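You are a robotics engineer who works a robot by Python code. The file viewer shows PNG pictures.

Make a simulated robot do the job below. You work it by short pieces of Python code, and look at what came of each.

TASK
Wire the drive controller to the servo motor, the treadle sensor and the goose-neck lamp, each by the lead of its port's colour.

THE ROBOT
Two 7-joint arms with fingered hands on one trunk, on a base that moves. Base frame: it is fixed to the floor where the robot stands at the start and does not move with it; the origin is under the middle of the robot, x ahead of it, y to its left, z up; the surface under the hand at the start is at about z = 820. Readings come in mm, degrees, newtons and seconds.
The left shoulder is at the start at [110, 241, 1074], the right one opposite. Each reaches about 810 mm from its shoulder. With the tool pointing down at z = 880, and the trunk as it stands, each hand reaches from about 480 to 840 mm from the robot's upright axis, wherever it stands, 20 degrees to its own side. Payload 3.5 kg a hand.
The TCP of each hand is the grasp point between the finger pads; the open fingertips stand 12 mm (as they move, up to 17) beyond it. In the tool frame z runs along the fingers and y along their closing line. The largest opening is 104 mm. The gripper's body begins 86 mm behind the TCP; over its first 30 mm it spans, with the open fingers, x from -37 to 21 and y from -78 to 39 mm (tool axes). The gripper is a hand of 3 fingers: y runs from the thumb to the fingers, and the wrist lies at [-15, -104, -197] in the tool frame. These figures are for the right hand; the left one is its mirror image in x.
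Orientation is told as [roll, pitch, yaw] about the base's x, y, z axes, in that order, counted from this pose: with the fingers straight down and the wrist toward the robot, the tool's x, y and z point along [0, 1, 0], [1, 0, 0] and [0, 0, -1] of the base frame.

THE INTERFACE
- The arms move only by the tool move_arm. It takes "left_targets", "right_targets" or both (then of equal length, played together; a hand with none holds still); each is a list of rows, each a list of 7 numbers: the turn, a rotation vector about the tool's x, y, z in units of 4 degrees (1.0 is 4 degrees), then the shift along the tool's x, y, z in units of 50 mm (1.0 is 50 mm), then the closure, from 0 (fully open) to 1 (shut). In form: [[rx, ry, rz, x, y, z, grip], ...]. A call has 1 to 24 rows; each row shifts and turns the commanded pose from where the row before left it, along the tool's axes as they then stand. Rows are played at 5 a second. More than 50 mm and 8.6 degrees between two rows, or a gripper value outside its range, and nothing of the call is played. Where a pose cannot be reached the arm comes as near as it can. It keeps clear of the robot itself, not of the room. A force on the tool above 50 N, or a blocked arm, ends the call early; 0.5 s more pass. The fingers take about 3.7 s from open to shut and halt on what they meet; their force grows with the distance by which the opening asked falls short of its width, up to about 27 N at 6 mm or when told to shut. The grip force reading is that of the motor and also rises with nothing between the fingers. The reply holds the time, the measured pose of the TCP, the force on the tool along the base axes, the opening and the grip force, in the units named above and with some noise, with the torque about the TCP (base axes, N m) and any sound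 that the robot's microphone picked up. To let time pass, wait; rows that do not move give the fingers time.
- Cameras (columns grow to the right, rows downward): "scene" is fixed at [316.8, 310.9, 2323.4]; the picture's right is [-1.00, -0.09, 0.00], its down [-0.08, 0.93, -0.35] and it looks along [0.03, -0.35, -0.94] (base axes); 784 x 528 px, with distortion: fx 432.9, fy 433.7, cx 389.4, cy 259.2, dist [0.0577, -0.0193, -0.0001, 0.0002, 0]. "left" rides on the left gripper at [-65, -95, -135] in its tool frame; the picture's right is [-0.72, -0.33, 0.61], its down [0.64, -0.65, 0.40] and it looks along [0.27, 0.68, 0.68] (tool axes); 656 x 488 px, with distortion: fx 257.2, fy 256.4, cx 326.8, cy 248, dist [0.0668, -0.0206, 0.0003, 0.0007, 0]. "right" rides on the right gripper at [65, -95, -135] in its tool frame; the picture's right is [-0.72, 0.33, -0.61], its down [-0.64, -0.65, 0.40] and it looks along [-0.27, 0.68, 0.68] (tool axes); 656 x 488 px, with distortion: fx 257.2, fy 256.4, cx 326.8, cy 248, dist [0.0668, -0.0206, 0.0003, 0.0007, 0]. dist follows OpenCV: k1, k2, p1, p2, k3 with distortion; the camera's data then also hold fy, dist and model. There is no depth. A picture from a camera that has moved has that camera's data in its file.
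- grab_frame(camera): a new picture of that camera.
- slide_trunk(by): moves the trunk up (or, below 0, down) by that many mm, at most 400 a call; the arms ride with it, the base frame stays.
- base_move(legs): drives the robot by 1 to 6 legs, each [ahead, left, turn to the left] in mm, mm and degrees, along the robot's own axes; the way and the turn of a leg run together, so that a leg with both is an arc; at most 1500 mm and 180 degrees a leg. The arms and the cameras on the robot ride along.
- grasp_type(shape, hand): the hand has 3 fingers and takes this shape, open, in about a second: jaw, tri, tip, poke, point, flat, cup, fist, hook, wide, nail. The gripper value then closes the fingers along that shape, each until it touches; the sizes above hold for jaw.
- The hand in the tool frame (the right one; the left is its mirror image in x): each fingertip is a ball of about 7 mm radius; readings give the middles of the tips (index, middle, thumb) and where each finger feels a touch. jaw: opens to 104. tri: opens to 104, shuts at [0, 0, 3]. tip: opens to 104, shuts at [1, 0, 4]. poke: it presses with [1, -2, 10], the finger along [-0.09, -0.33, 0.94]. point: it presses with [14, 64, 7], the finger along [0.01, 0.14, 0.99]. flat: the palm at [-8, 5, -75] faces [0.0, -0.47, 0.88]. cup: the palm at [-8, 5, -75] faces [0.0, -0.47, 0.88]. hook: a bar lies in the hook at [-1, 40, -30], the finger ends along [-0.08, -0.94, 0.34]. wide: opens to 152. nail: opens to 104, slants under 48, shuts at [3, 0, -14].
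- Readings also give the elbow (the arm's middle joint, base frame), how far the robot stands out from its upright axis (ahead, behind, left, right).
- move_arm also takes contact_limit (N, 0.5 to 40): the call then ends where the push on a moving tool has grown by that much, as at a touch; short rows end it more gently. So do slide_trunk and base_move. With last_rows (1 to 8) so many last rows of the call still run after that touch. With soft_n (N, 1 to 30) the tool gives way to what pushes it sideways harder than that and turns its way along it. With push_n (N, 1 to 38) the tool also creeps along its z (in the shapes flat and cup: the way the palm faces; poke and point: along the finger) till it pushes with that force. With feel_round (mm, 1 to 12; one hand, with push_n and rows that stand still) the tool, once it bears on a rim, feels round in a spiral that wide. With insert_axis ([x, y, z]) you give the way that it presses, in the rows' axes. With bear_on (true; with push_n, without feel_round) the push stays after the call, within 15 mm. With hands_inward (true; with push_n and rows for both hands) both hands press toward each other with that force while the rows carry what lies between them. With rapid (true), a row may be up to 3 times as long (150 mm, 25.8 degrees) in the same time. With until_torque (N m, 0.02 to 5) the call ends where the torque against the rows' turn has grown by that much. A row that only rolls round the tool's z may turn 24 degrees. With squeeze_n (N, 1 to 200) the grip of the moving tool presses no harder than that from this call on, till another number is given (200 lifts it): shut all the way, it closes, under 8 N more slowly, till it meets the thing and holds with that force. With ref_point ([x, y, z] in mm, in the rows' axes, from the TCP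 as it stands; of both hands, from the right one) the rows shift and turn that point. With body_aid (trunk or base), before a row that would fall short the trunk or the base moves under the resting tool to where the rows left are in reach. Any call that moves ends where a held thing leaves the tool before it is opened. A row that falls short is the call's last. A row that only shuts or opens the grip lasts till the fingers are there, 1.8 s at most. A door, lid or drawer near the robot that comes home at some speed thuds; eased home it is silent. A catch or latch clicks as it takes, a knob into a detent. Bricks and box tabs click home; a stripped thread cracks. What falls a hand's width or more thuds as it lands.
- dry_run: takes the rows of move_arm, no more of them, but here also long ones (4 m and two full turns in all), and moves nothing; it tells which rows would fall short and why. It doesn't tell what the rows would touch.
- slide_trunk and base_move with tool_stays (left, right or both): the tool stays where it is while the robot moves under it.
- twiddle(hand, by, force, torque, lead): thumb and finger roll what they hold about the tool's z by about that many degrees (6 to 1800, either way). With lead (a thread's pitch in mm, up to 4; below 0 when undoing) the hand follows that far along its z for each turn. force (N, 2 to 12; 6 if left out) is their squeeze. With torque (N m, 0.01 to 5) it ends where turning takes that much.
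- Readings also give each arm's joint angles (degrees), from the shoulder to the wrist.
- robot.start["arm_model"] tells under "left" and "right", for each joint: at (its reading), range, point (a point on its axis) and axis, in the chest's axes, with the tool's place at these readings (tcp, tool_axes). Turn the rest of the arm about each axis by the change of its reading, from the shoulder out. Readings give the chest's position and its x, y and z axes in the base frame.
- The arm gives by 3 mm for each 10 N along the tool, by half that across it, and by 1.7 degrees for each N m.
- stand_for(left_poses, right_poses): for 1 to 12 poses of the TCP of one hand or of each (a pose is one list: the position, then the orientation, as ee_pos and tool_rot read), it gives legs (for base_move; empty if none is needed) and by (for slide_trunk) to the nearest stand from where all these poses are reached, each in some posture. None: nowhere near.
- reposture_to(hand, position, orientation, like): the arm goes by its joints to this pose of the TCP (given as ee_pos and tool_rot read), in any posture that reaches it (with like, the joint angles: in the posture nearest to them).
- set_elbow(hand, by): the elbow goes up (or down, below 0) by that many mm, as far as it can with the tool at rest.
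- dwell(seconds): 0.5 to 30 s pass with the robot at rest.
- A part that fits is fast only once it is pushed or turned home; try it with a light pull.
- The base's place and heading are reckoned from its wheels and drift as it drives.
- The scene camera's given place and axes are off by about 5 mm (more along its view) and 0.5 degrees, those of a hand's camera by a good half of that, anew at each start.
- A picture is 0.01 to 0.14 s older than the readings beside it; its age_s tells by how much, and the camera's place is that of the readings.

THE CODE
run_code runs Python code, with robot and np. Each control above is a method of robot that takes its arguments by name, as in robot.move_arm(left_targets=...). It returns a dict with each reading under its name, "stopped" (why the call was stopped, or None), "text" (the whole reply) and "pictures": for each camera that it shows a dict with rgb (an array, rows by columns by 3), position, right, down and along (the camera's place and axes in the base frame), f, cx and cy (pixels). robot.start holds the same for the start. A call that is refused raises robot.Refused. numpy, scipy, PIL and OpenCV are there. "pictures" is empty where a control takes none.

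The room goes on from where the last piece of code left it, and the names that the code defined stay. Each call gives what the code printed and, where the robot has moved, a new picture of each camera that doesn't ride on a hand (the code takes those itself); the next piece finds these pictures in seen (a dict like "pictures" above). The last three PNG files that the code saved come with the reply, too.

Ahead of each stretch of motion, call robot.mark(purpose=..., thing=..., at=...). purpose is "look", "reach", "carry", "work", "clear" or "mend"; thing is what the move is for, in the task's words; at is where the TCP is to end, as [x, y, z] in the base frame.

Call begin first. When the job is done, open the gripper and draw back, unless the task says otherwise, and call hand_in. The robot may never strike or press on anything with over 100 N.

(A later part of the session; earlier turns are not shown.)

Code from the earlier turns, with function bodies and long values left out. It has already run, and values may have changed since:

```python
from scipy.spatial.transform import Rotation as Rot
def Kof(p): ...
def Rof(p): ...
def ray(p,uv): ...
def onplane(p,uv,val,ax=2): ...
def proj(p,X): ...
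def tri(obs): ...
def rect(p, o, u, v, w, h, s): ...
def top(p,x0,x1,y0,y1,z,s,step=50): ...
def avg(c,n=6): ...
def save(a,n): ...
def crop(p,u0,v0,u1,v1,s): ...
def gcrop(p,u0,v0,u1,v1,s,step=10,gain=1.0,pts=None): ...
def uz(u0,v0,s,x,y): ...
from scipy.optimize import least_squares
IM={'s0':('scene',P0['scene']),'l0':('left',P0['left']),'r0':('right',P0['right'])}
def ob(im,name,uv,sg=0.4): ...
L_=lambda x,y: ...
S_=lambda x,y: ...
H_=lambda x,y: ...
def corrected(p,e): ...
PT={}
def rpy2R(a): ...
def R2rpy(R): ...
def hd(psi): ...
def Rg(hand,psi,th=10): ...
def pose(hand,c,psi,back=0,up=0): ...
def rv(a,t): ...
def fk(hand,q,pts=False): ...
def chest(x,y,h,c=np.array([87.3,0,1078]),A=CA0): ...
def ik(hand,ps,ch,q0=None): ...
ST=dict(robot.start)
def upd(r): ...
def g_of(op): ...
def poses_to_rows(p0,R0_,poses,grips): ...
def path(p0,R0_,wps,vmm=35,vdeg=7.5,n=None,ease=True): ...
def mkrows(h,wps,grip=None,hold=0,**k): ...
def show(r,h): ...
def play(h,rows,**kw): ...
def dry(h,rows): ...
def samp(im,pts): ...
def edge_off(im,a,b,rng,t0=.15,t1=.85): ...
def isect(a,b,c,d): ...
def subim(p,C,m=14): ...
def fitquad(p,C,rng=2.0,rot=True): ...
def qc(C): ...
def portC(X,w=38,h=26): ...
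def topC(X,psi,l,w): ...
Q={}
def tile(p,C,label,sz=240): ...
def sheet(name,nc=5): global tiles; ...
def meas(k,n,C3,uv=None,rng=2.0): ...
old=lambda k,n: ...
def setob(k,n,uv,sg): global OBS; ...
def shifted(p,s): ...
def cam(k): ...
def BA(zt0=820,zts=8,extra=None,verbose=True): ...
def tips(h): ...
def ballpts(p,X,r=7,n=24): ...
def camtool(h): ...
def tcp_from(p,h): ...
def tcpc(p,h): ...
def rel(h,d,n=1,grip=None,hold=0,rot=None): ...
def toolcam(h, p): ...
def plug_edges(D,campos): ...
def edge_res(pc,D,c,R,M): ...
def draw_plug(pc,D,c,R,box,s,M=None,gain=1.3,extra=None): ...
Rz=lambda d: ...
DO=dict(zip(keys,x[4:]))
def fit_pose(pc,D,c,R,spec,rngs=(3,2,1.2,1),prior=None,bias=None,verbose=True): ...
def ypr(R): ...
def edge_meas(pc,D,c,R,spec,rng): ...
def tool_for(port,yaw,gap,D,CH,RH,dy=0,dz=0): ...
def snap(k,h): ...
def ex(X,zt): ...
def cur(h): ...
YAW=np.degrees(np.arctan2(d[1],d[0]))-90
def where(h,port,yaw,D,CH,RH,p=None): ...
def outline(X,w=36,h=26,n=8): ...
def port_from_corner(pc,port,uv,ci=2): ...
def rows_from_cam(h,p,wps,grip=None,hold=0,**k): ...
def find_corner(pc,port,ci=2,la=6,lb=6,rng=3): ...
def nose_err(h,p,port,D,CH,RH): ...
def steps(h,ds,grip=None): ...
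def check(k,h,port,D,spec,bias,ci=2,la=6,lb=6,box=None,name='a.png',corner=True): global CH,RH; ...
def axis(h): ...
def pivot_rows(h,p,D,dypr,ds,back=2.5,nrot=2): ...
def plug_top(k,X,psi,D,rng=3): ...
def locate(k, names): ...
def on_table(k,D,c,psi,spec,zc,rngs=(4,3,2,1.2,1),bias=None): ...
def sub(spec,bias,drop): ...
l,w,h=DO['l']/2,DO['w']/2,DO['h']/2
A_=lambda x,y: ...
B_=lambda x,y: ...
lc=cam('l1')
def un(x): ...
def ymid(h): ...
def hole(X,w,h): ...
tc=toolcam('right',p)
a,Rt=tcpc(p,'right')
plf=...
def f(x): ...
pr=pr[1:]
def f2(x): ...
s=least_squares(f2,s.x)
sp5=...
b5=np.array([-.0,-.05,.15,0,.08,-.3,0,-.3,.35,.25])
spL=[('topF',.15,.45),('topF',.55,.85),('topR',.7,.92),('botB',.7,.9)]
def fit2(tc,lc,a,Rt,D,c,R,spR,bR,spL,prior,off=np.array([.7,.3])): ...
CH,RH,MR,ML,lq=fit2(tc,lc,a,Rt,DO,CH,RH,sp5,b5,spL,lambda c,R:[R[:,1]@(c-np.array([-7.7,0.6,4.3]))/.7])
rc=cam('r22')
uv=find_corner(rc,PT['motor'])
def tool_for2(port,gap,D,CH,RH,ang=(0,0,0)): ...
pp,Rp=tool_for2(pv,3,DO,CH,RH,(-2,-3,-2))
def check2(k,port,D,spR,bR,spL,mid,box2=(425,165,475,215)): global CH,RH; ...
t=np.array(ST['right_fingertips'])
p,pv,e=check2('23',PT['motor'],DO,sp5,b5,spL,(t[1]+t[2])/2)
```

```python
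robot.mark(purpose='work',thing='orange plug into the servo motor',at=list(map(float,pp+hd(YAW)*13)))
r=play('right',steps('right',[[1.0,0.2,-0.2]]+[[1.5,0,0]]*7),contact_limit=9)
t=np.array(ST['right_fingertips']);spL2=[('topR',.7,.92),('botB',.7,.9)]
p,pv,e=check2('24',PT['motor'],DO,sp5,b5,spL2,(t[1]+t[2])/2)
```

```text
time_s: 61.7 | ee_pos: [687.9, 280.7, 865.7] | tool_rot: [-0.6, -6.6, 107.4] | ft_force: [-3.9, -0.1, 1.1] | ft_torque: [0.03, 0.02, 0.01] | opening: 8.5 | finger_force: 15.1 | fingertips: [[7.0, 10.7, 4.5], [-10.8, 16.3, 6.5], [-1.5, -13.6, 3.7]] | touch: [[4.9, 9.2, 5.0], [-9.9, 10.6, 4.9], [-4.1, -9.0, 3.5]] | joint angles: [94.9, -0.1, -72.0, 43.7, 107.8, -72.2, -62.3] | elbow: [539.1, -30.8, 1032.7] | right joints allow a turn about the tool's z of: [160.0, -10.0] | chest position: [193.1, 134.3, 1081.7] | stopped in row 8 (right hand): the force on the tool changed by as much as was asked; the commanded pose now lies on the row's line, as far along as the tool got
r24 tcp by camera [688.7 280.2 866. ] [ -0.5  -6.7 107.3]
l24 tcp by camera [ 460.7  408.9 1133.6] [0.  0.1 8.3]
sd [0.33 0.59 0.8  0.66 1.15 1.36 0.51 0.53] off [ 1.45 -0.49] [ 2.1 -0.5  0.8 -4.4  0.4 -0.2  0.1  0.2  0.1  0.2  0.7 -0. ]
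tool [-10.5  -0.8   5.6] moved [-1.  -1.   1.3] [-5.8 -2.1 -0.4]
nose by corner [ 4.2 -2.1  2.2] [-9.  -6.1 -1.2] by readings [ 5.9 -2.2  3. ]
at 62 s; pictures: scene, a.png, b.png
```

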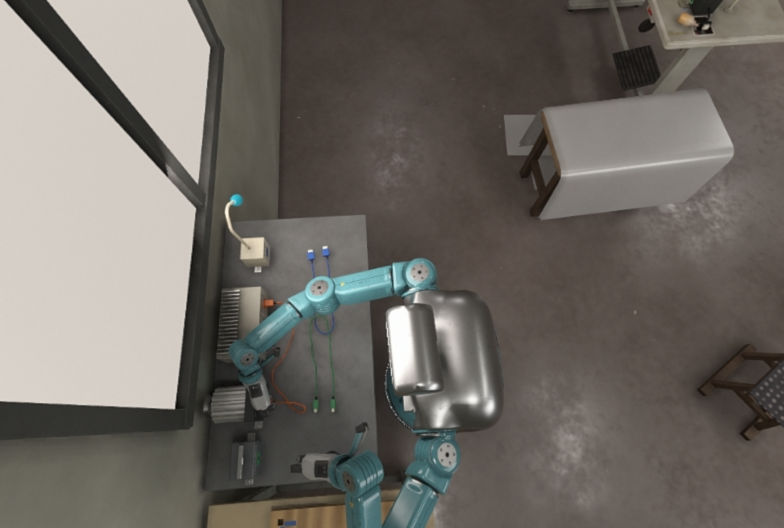

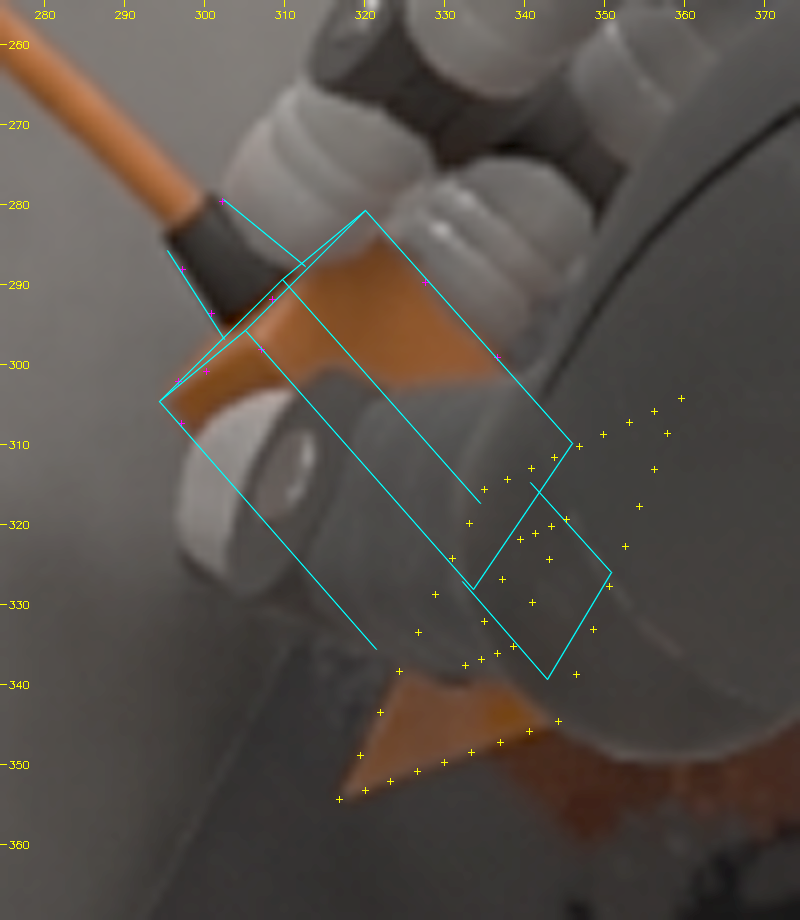

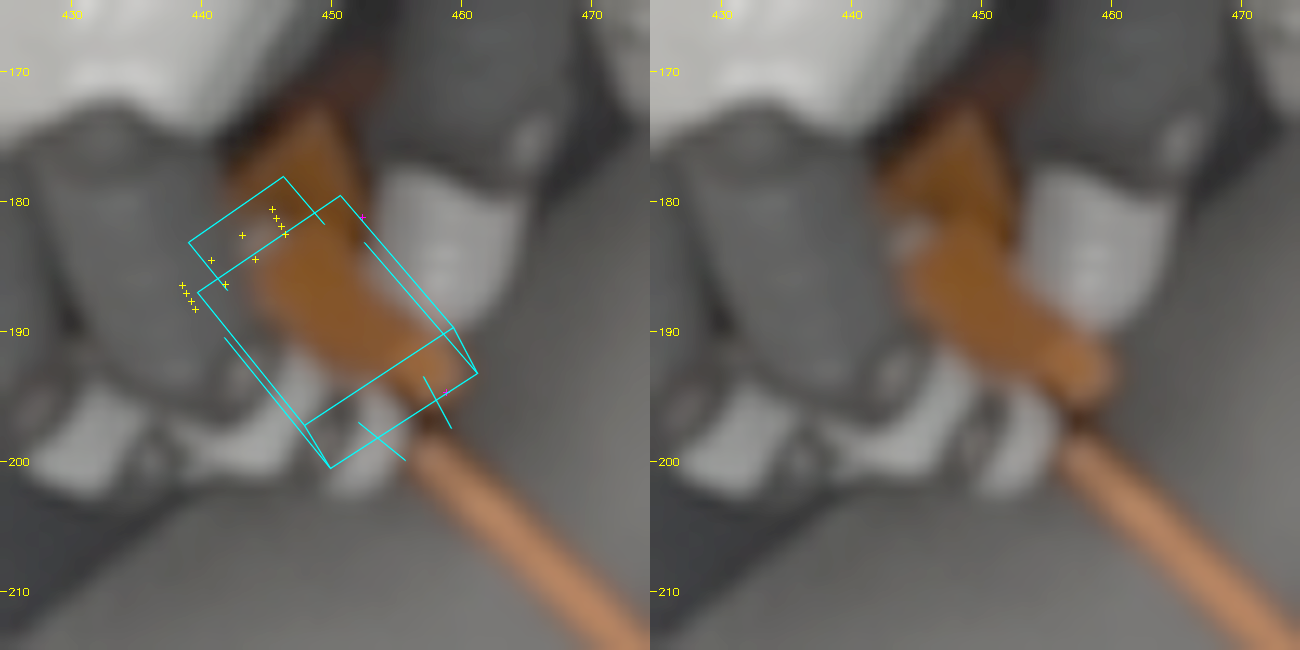

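```python
r=play('right',steps('right',[[0.3,-1.0,0.3],[0.8,-0.9,0.3]]+[[1.6,0,0]]*8),contact_limit=15)
t=np.array(ST['right_fingertips'])
p,pv,e=check2('25',PT['motor'],DO,sp5,b5,spL2,(t[1]+t[2])/2)
```

```text
time_s: 64.0 | ee_pos: [688.8, 282.1, 867.2] | tool_rot: [0.2, -6.9, 107.7] | ft_force: [-5.5, -1.5, -0.4] | ft_torque: [0.07, 0.04, 0.04] | opening: 8.6 | finger_force: 14.4 | fingertips: [[7.2, 11.6, 4.4], [-10.8, 16.3, 6.5], [-0.3, -12.7, 3.2]] | touch: [[5.0, 9.6, 4.5], [-9.6, 10.6, 5.7], [-3.1, -9.6, 4.0]] | joint angles: [96.1, -1.5, -74.0, 40.0, 111.2, -72.7, -64.6] | elbow: [534.9, -24.2, 1040.4] | right joints allow a turn about the tool's z of: [150.0, 0.0] | chest position: [192.9, 134.1, 1082.2] | stopped in row 9 (right hand): the force on the tool changed by as much as was asked; the commanded pose now lies on the row's line, as far along as the tool got
r25 tcp by camera [690.2 280.8 868.1] [  0.2  -7.  107.7]
l25 tcp by camera [ 460.7  408.7 1133.7] [0.  0.1 8.3]
sd [0.37 0.71 0.93 0.67 1.12 1.36 0.59 0.62] off [ 1.86 -0.87] [ 2.4 -0.4  0.7 -4.9  0.4 -0.6  0.1  0.4 -0.1  0.   0.8 -0.1]
tool [-9.9 -0.6  6.2] moved [-0.7  0.  -0.5] [-1.2  1.7 -0. ]
nose by corner [ 4.5 -2.   2.3] [-9.8 -3.8 -1.1] by readings [ 6.7 -1.9  3.4]
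at 64 s; pictures: scene, a.png, b.png
```

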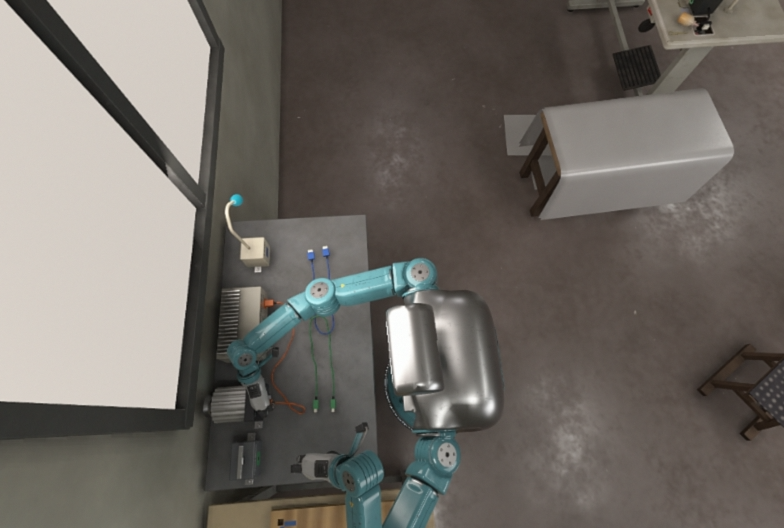

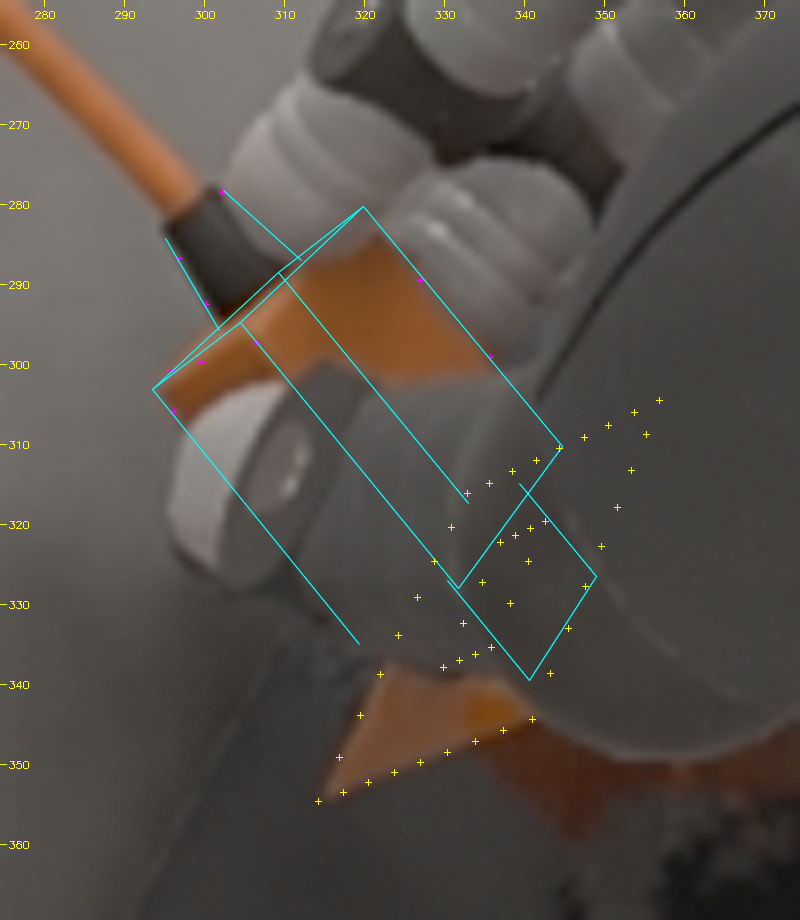

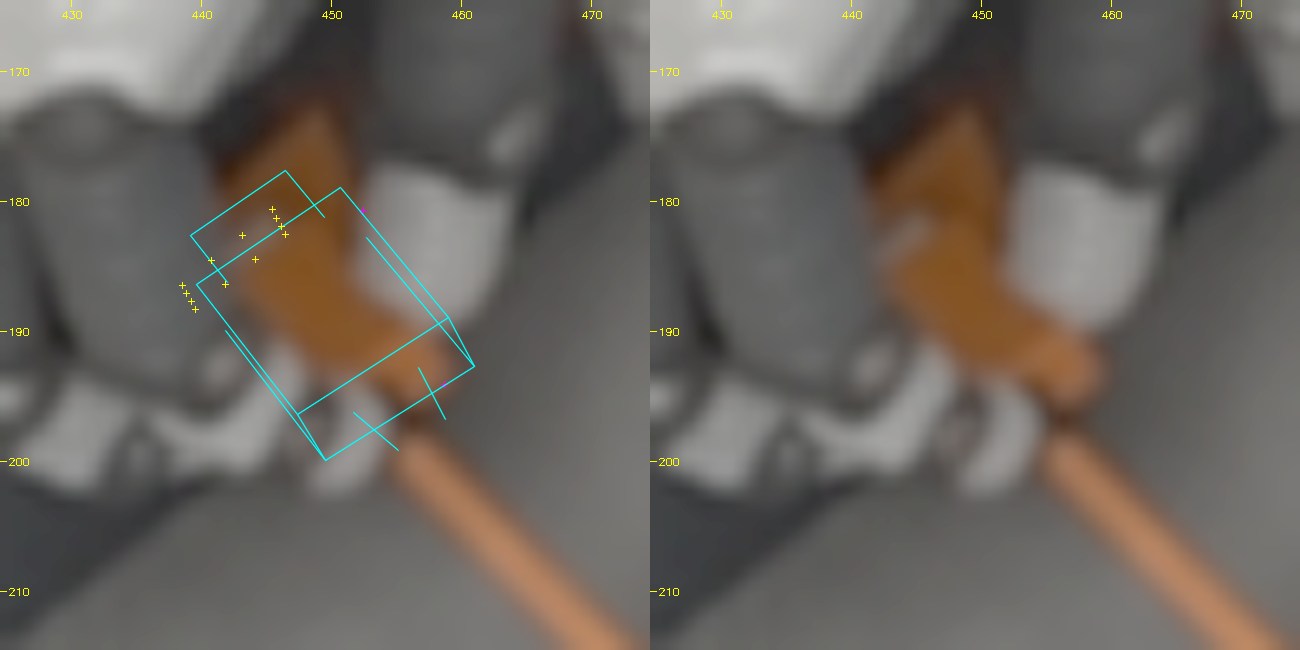

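```python
r=play('right',pivot_rows('right',p,DO,[0,-1.0,2.0],[[-0.3,-1.5,0],[0,-1.5,0],[0,-1.2,0],[0,0,0],[0,0,0]],back=4))
t=np.array(ST['right_fingertips'])
p,pv,e=check2('26',PT['motor'],DO,sp5,b5,spL2,(t[1]+t[2])/2)
```

```text
time_s: 65.2 | ee_pos: [689.6, 279.8, 868.5] | tool_rot: [-0.9, -8.5, 107.9] | ft_force: [-4.3, 1.6, 0.1] | mean force: [-4.46, 1.75, -0.67] | ft_torque: [0.03, 0.06, 0.07] | opening: 8.4 | finger_force: 14.7 | fingertips: [[7.2, 11.6, 4.4], [-10.8, 16.3, 6.5], [-3.1, -13.6, 2.8]] | touch: [[5.5, 10.4, 5.2], [-9.5, 11.9, 4.0], [-4.1, -8.2, 3.9]] | joint angles: [94.0, 0.9, -70.9, 44.4, 108.8, -71.8, -64.0] | elbow: [536.7, -33.8, 1030.3] | right joints allow a turn about the tool's z of: [160.0, -10.0] | chest position: [193.0, 134.5, 1082.0]
r26 tcp by camera [689.  278.6 868. ] [ -0.9  -8.7 107.9]
l26 tcp by camera [ 460.8  409.  1133.6] [0.  0.1 8.3]
sd [0.32 0.58 0.75 0.67 1.19 1.41 0.5  0.52] off [ 1.3  -0.64] [ 1.8 -0.2  0.9 -4.9  0.2 -1.6  0.3  0.7 -0.2 -0.2  0.6 -0.1]
tool [-10.7  -0.6   6.3] moved [ 0.7  0.3 -0.1] [ 0.3 -0.8 -1.4]
nose by corner [ 4.9 -3.7  3.2] [-9.6 -5.1 -0.5] by readings [ 6.1 -3.5  4. ]
at 65 s; pictures: scene, a.png, b.png
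```

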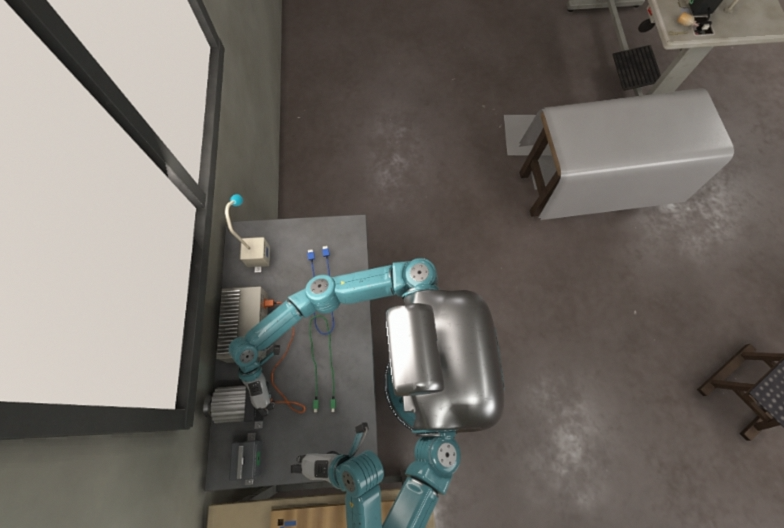

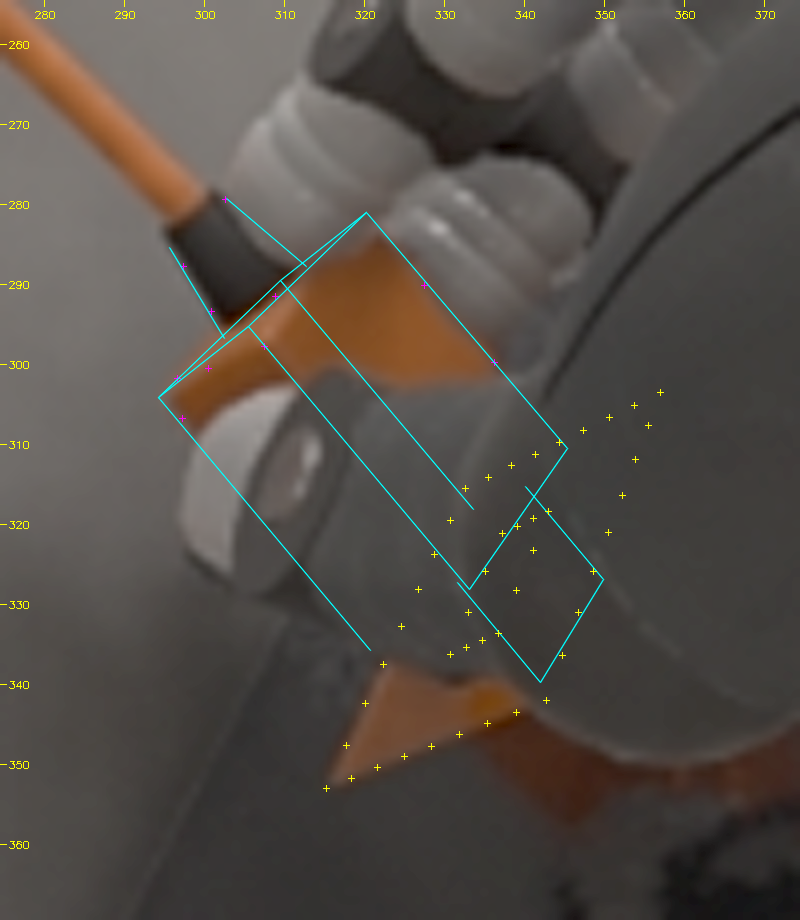

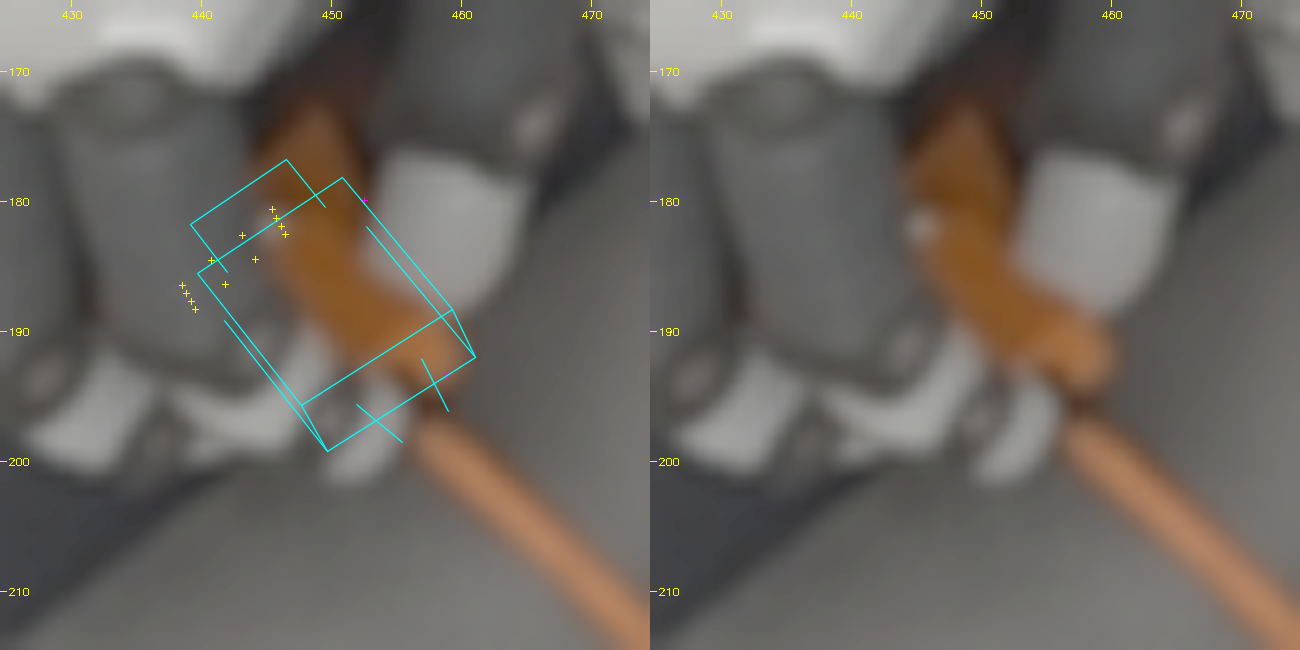

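```python
for k,ur,ul in [('23',(186,236),(398,447)),('24',(187,215),(345,425)),('25',(187,207),(322,420)),('26',(189,211),(345,411))]:
    rc=cam('r'+k);uv=find_corner(rc,PT['motor']);pv=port_from_corner(rc,PT['motor'],uv);rc['position']=rc['position']-(pv-PT['motor'])
    ul={'23':(1120-650,445),'24':(1070-650,428),'25':(1045-650,422),'26':(1070-650,412)}[k]
    X,res=tri([(rc,uz(275,255,8,*ur)),(lc,uz(425,165,13,*ul))]);print(k,(Rz(YAW).T@(X-PT['motor'])).round(1),res)
ax=np.array([PT['motor']-hd(YAW)*d for d in range(0,80,10)])
A=gcrop(lc,425,165,485,220,12,gain=1.8,pts=np.vstack([proj(lc,ax),proj(lc,outline(PT['motor']))]))
B=gcrop(rc,255,250,365,360,6,gain=1.8,pts=proj(rc,ax))
save(np.hstack([A,B]),'a.png')
print([qc(fitquad(lc,proj(lc,portC(PT[n],36,26))))-proj(lc,PT[n]) for n in ['tread']])
```

```text
23 [-50.1   0.6  -0. ] [array([1.7, 0.3]), array([0.7, 0.3])]
24 [-42.8   2.7   0.3] [array([0.9, 0.2]), array([0.4, 0.2])]
25 [-41.6   4.2   2.2] [array([1.9, 0.3]), array([0.7, 0.3])]
26 [-42.2   1.7   2.2] [array([1. , 0.2]), array([0.4, 0.2])]
[array([[ 0.38368178, -0.09954275]])]
at 65 s; pictures: a.png
```

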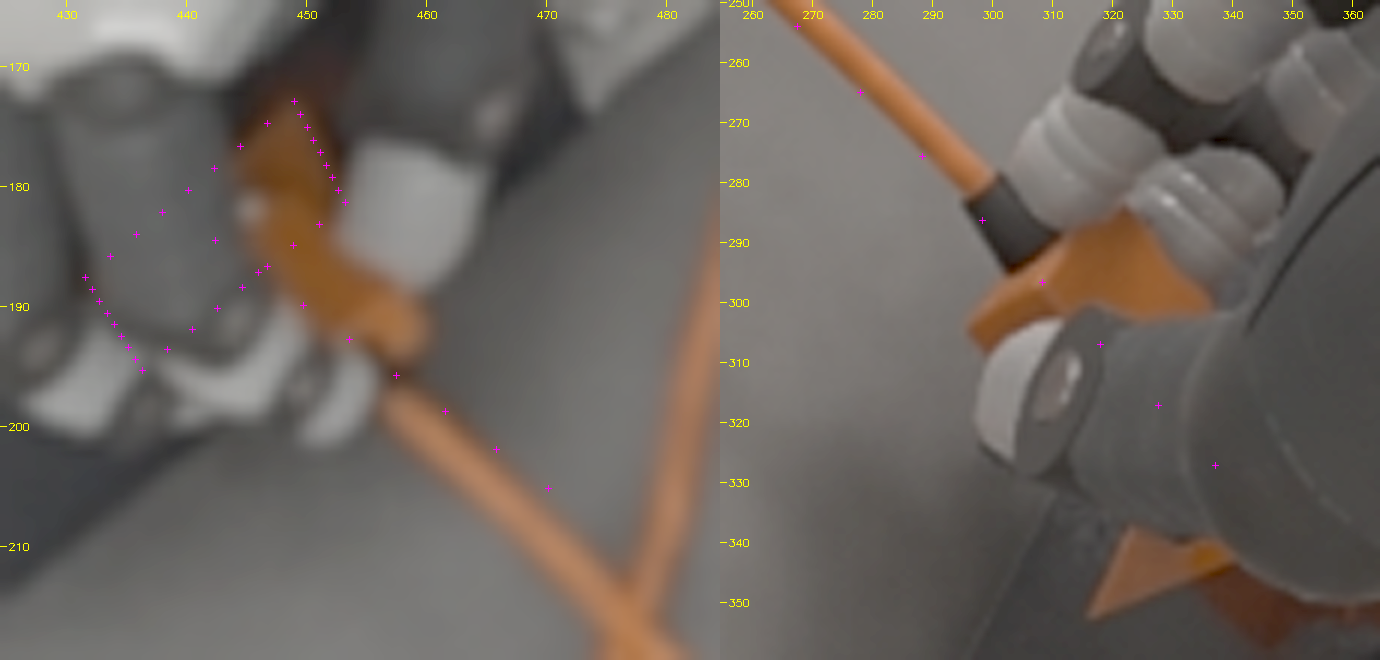

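```python
r=play('right',steps('right',[[1,0,-1.2]]+[[1.8,-0.3,-0.2]]*9),contact_limit=24)
t=np.array(ST['right_fingertips'])
p=snap('r27','right');pl=snap('l27','left');lc['rgb']=pl['rgb'];rc=cam('r27');uv=find_corner(rc,PT['motor'],rng=5);pv=port_from_corner(rc,PT['motor'],uv);rc['position']=rc['position']-(pv-PT['motor'])
A=gcrop(lc,425,165,485,220,12,gain=1.8,pts=np.vstack([proj(lc,ax),proj(lc,outline(PT['motor']))]))
B=gcrop(rc,255,250,365,360,6,gain=1.8,pts=np.vstack([proj(rc,ax),proj(rc,outline(PT['motor']))]))
save(np.hstack([A,B]),'a.png')
```

```text
time_s: 67.7 | ee_pos: [693.2, 280.1, 865.7] | tool_rot: [-0.2, -9.0, 109.3] | ft_force: [-5.6, -3.5, 0.6] | ft_torque: [0.04, 0.03, 0.1] | opening: 9.4 | finger_force: 15.4 | fingertips: [[7.2, 11.6, 4.4], [-10.8, 16.3, 6.5], [-2.1, -13.1, 3.1]] | touch: [[5.3, 9.4, 5.3], [-9.8, 11.7, 4.6], [-3.0, -7.7, 2.0]] | joint angles: [96.0, -2.2, -73.9, 36.3, 114.2, -73.7, -69.6] | elbow: [536.5, -19.1, 1038.6] | right joints allow a turn about the tool's z of: [160.0, 0.0] | chest position: [192.7, 134.1, 1082.0] | stopped in row 10 (right hand): the force on the tool changed by as much as was asked; the commanded pose now lies on the row's line, as far along as the tool got
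r27 tcp by camera [692.4 280.6 866.6] [-1.000e-01 -9.100e+00  1.093e+02]
l27 tcp by camera [ 461.3  408.8 1135. ] [0.  0.  8.3]
at 68 s; pictures: scene, a.png
```

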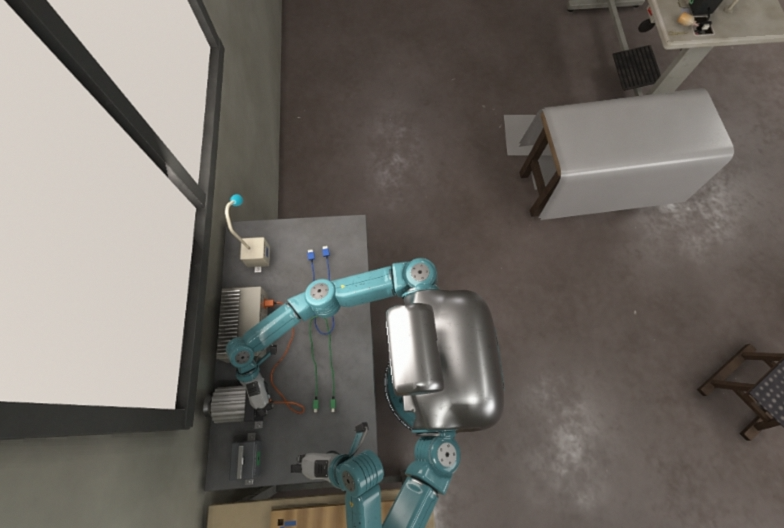

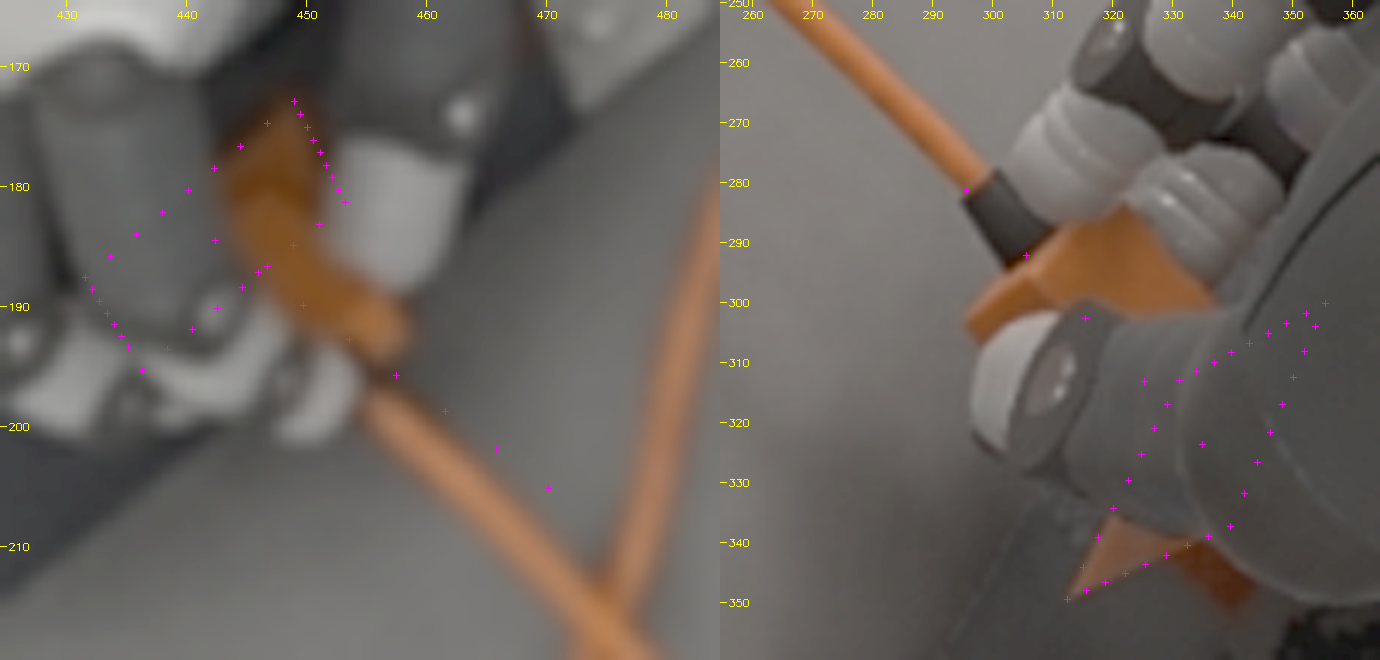

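```python
X,res=tri([(rc,uz(255,250,6,979-720,185)),(lc,uz(425,165,12,366,392))]);print((Rz(YAW).T@(X-PT['motor'])).round(1),res)
c12=cam('r12');pv12=port_from_corner(c12,PT['cO'],[310.7,339.8]);d=ray(c12,uz(270,255,9,205,236));o=Rz(YAW).T@(c12['position']-pv12);d=Rz(YAW).T@d
tt=-(o[1:]@d[1:])/(d[1:]@d[1:]);print('first plug cone end',(o+tt*d).round(1))
d=Rz(YAW).T@ray(rc,uz(255,250,6,979-720,185));o=Rz(YAW).T@(rc['position']-PT['motor']);tt=-(o[1:]@d[1:])/(d[1:]@d[1:]);print('this plug cone end',(o+tt*d).round(1))
# facing of the motor's plate
for k in ['r1','r6','l1']:
    W=np.array([onplane(cam(k),c,z) for c,z in zip(Q[k,'motor'],[873,873,847,847])]);v=W[0]+W[3]-W[1]-W[2];print(k,np.degrees(np.arctan2(v[1],v[0]))-90)
c22=cam('r22');W=[onplane(c22,H_(*q),820.4) for q in [(643,686),(597,812)]];v=W[0]-W[1];print(W,np.degrees(np.arctan2(v[1],v[0]))-90)
save(crop(p,0,0,656,488,2),'a.png')
```

```text
[-38.6   3.8  -1.3] [array([0.6, 0.1]), array([0.2, 0.1])]
first plug cone end [-38.1  -2.   -1.6]
this plug cone end [-39.4   1.    1. ]
r1 8.419343361035544
r6 8.447038092729002
l1 8.537306328579149
[array([721.28087054, 281.21008095, 820.4       ]), array([728.34793916, 234.59855452, 820.4       ])] 8.621315160781222
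at 68 s; pictures: a.png
```

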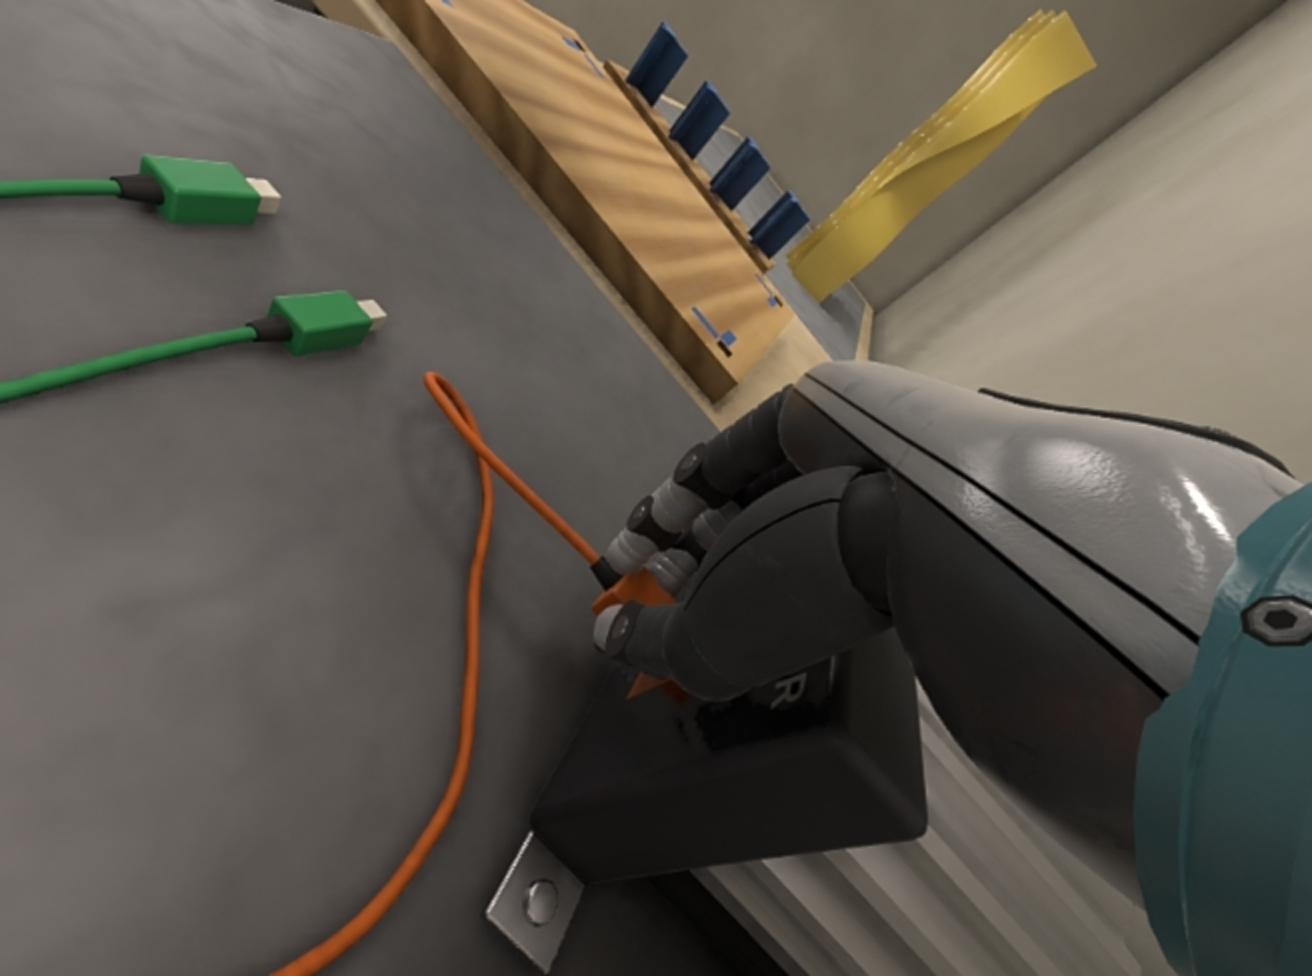

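```python
r=play('right',steps('right',[[0.3,-1.6,0]]*2+[[1.5,-0.9,-0.1]]*3+[[1.5,-0.4,-0.15]]*3),contact_limit=20)
p=snap('r28','right');pl=snap('l28','left');lc['rgb']=pl['rgb'];rc=cam('r28');uv=find_corner(rc,PT['motor']+hd(YAW)*2,rng=5);pv=port_from_corner(rc,PT['motor'],uv);rc['position']=rc['position']-(pv-PT['motor'])
A=gcrop(lc,425,165,485,220,12,gain=1.8,pts=np.vstack([proj(lc,ax),proj(lc,outline(PT['motor']))]))
B=gcrop(rc,255,250,365,360,6,gain=1.8,pts=np.vstack([proj(rc,ax),proj(rc,outline(PT['motor']))]))
save(np.hstack([A,B]),'a.png')
```

```text
time_s: 69.6 | ee_pos: [696.2, 277.6, 867.7] | tool_rot: [0.1, -9.3, 110.1] | ft_force: [-19.9, 0.0, 2.8] | ft_torque: [0.02, 0.1, 0.28] | opening: 8.0 | finger_force: 15.1 | fingertips: [[8.3, 13.9, 4.9], [-10.5, 18.1, 5.5], [-1.0, -11.1, 3.3]] | touch: [[4.7, 11.8, 5.4], [-10.1, 12.0, 6.4], [-1.9, -5.8, 4.4]] | joint angles: [97.7, -4.3, -77.1, 30.2, 119.1, -75.3, -73.8] | elbow: [531.0, -6.3, 1047.4] | right joints allow a turn about the tool's z of: [160.0, 0.0] | chest position: [190.0, 135.0, 1081.2] | heard: snap
r28 tcp by camera [695.2 277.8 867.1] [  0.2  -9.4 110. ]
l28 tcp by camera [ 458.3  409.7 1133.9] [ 0.1 -0.1  8.3]
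at 70 s; pictures: scene, a.png
```

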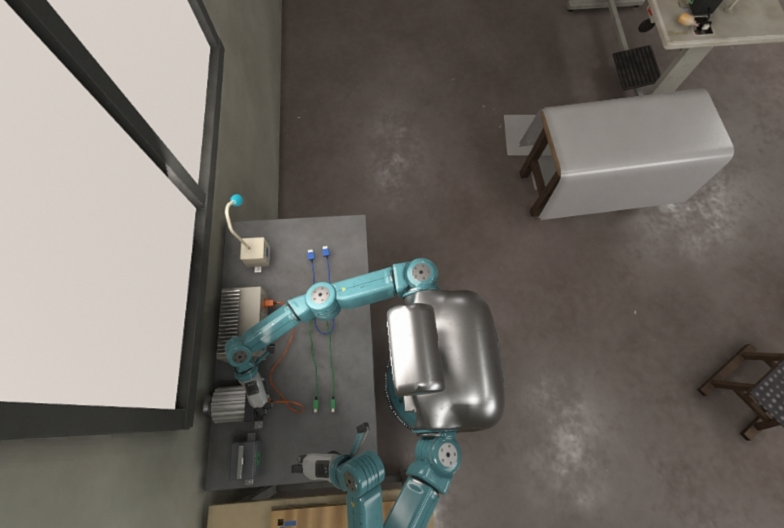

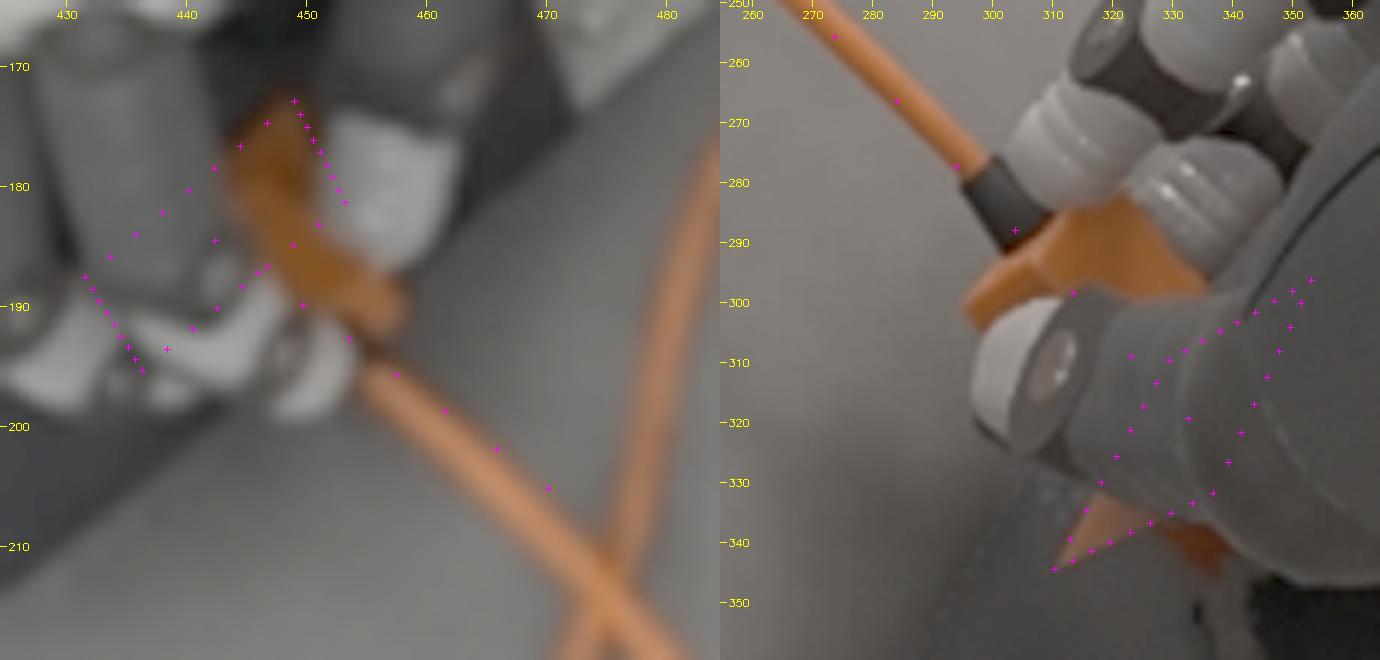

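```python
robot.mark(purpose='work',thing='light pull on the orange plug',at=list(map(float,cur('right')[0]-hd(YAW)*4)))
r=play('right',steps('right',[[-2.5,0.7,0.1]]*3+[[-1.2,0.4,0.1]]*4+[[0,0,0]]*2),contact_limit=24)
```

```text
time_s: 71.8 | ee_pos: [692.8, 277.9, 864.8] | tool_rot: [-0.4, -8.9, 108.9] | ft_force: [0.6, 1.5, 2.5] | mean force: [0.91, 1.21, 2.39] | ft_torque: [0.02, -0.01, 0.09] | opening: 7.4 | finger_force: 14.9 | fingertips: [[6.8, 11.7, 4.6], [-10.4, 16.9, 6.3], [-2.7, -12.1, 3.2]] | touch: [[4.5, 9.7, 3.9], [-10.3, 13.0, 6.0], [-3.7, -7.2, 4.3]] | joint angles: [98.0, -0.2, -80.9, 39.0, 121.0, -70.7, -69.6] | elbow: [540.3, -30.2, 1046.0] | right joints allow a turn about the tool's z of: [160.0, 0.0] | chest position: [192.1, 135.6, 1081.8]
at 72 s; pictures: scene
```

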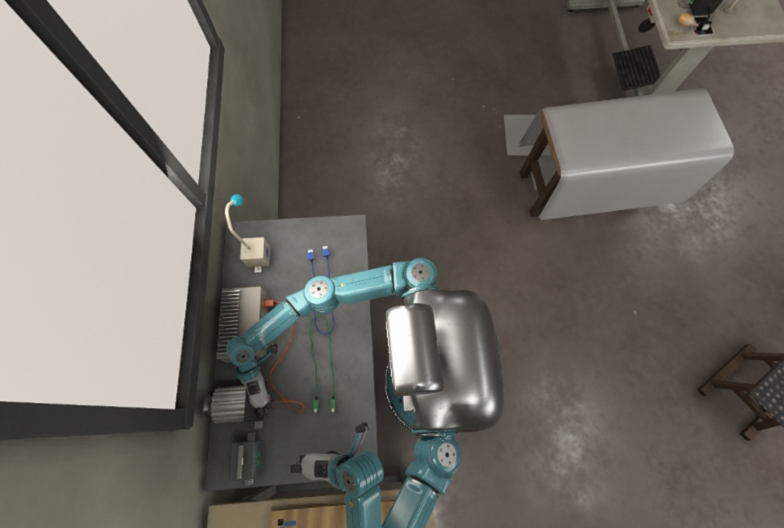

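```python
r=play('right',steps('right',[[-1.6,0.4,0.5]]+[[0,0,0]]*2),contact_limit=5)
p=snap('r29','right');rc=cam('r29');uv=find_corner(rc,PT['motor']+hd(YAW)*1,rng=5);pv=port_from_corner(rc,PT['motor'],uv);rc['position']=rc['position']-(pv-PT['motor'])
save(gcrop(rc,255,250,365,360,6,gain=1.8,pts=np.vstack([proj(rc,ax),proj(rc,outline(PT['motor']))])),'a.png')
A=gcrop(cam('r0'),310,130,450,220,6,gain=1.4);B=gcrop(cam('s0'),210,180,300,270,6,gain=1.2);save(np.hstack([A,B]),'b.png')
```

```text
time_s: 72.7 | ee_pos: [692.8, 277.9, 864.8] | tool_rot: [-0.6, -8.8, 109.0] | ft_force: [4.2, 1.1, 1.8] | mean force: [4.45, 2.49, 1.01] | ft_torque: [0.01, -0.04, 0.02] | opening: 7.5 | finger_force: 15.2 | fingertips: [[6.8, 11.7, 4.6], [-10.4, 16.9, 6.3], [-2.7, -12.1, 3.2]] | touch: [[5.1, 9.4, 4.9], [-10.1, 12.9, 4.8], [-3.4, -7.4, 4.4]] | joint angles: [98.0, 0.3, -80.9, 40.1, 120.8, -70.2, -69.0] | elbow: [537.3, -30.2, 1048.3] | right joints allow a turn about the tool's z of: [160.0, 0.0] | chest position: [192.6, 135.8, 1081.7]
r29 tcp by camera [693.  277.6 866.4] [ -0.6  -9.  108.9]
at 73 s; pictures: scene, a.png, b.png
```

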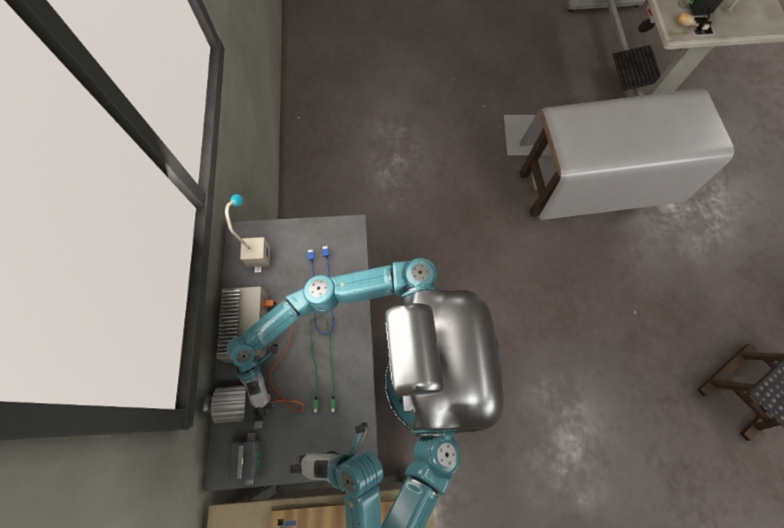

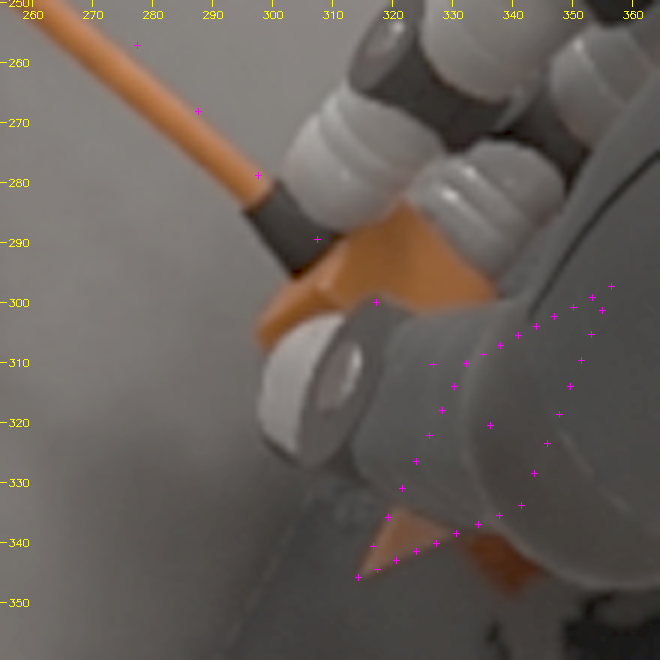

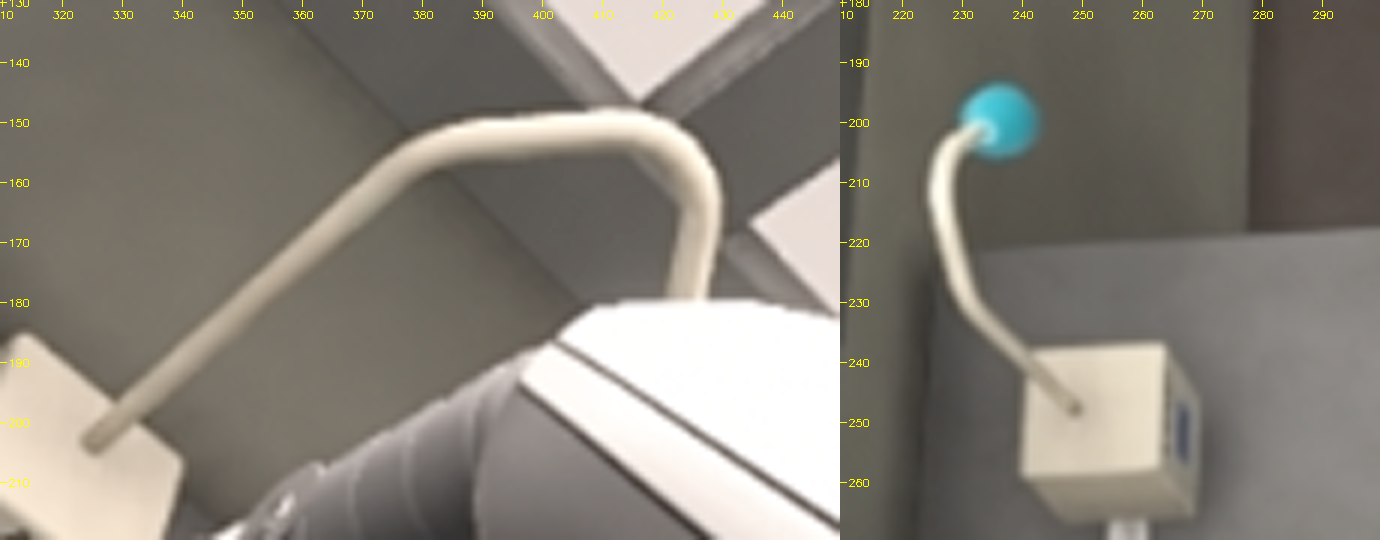

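```python
cv_=np.array([(325,203),(350,181),(375,159),(382,154.5),(390,152.7),(412,150.7),(420,152.5),(425,158),(426.7,165),(424,180),(420,200)],float)
tt=np.linspace(0,len(cv_)-1,600);cvd=np.stack([np.interp(tt,np.arange(len(cv_)),cv_[:,i]) for i in (0,1)],1)
for q in [(240,240),(230.5,229),(226.5,215),(226.7,207),(229,203),(233,201.5),(236.1,199.6)]:
    Xs=np.array([onplane(cam('s0'),q,z) for z in np.arange(900,1250,1.)]);uv=proj(cam('r0'),Xs);d=np.linalg.norm(uv[:,None]-cvd[None],axis=2).min(1)
    print(q,[(Xs[i].round().tolist(),uv[i].round().tolist(),round(d[i],1)) for i in range(1,len(d)-1) if d[i]<d[i-1] and d[i]<=d[i+1] and d[i]<5])
DB=dict(DO);DB.update(w=24.5,tw=17.6,th=4.6,tl=9)
X,ps=plug_top('r0',PT['b1'],-72,DB,2);X,ps=plug_top('r1',PT['b1'],-72,DB,2);X2,ps2=plug_top('r0',onplane(cam('r0'),old('r0','b2'),832),-74,DB,2);sheet('b.png',3)
sc=dict(cam('s0'));sc['rgb']=avg('scene')['rgb'];save(top(sc,460,860,-330,480,826,1.7),'a.png')
```

```text
(240, 240) [([849.0, -213.0, 976.0], [348.0, 183.0], np.float64(0.1))]
(230.5, 229) [([852.0, -215.0, 1060.0], [382.0, 155.0], np.float64(0.1))]
(226.5, 215) [([857.0, -243.0, 1100.0], [412.0, 151.0], np.float64(0.1))]
(226.7, 207) [([859.0, -267.0, 1108.0], [425.0, 157.0], np.float64(0.2))]
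(229, 203) [([860.0, -287.0, 1096.0], [426.0, 170.0], np.float64(0.1))]
(233, 201.5) [([854.0, -299.0, 1085.0], [424.0, 180.0], np.float64(0.1))]
(236.1, 199.6) [([852.0, -314.0, 1070.0], [422.0, 192.0], np.float64(0.1))]
r0 [ 639.5 -230.5  831.9] l,w 27.6 22.1 psi [-70.1 -72. ]
r1 [ 639.6 -230.6  831.9] l,w 27.6 21.9 psi [-67.8 -69.4]
r0 [ 587.4 -249.3  832. ] l,w 27.6 22.1 psi [-72.2 -74.3]
at 73 s; pictures: b.png, a.png
```

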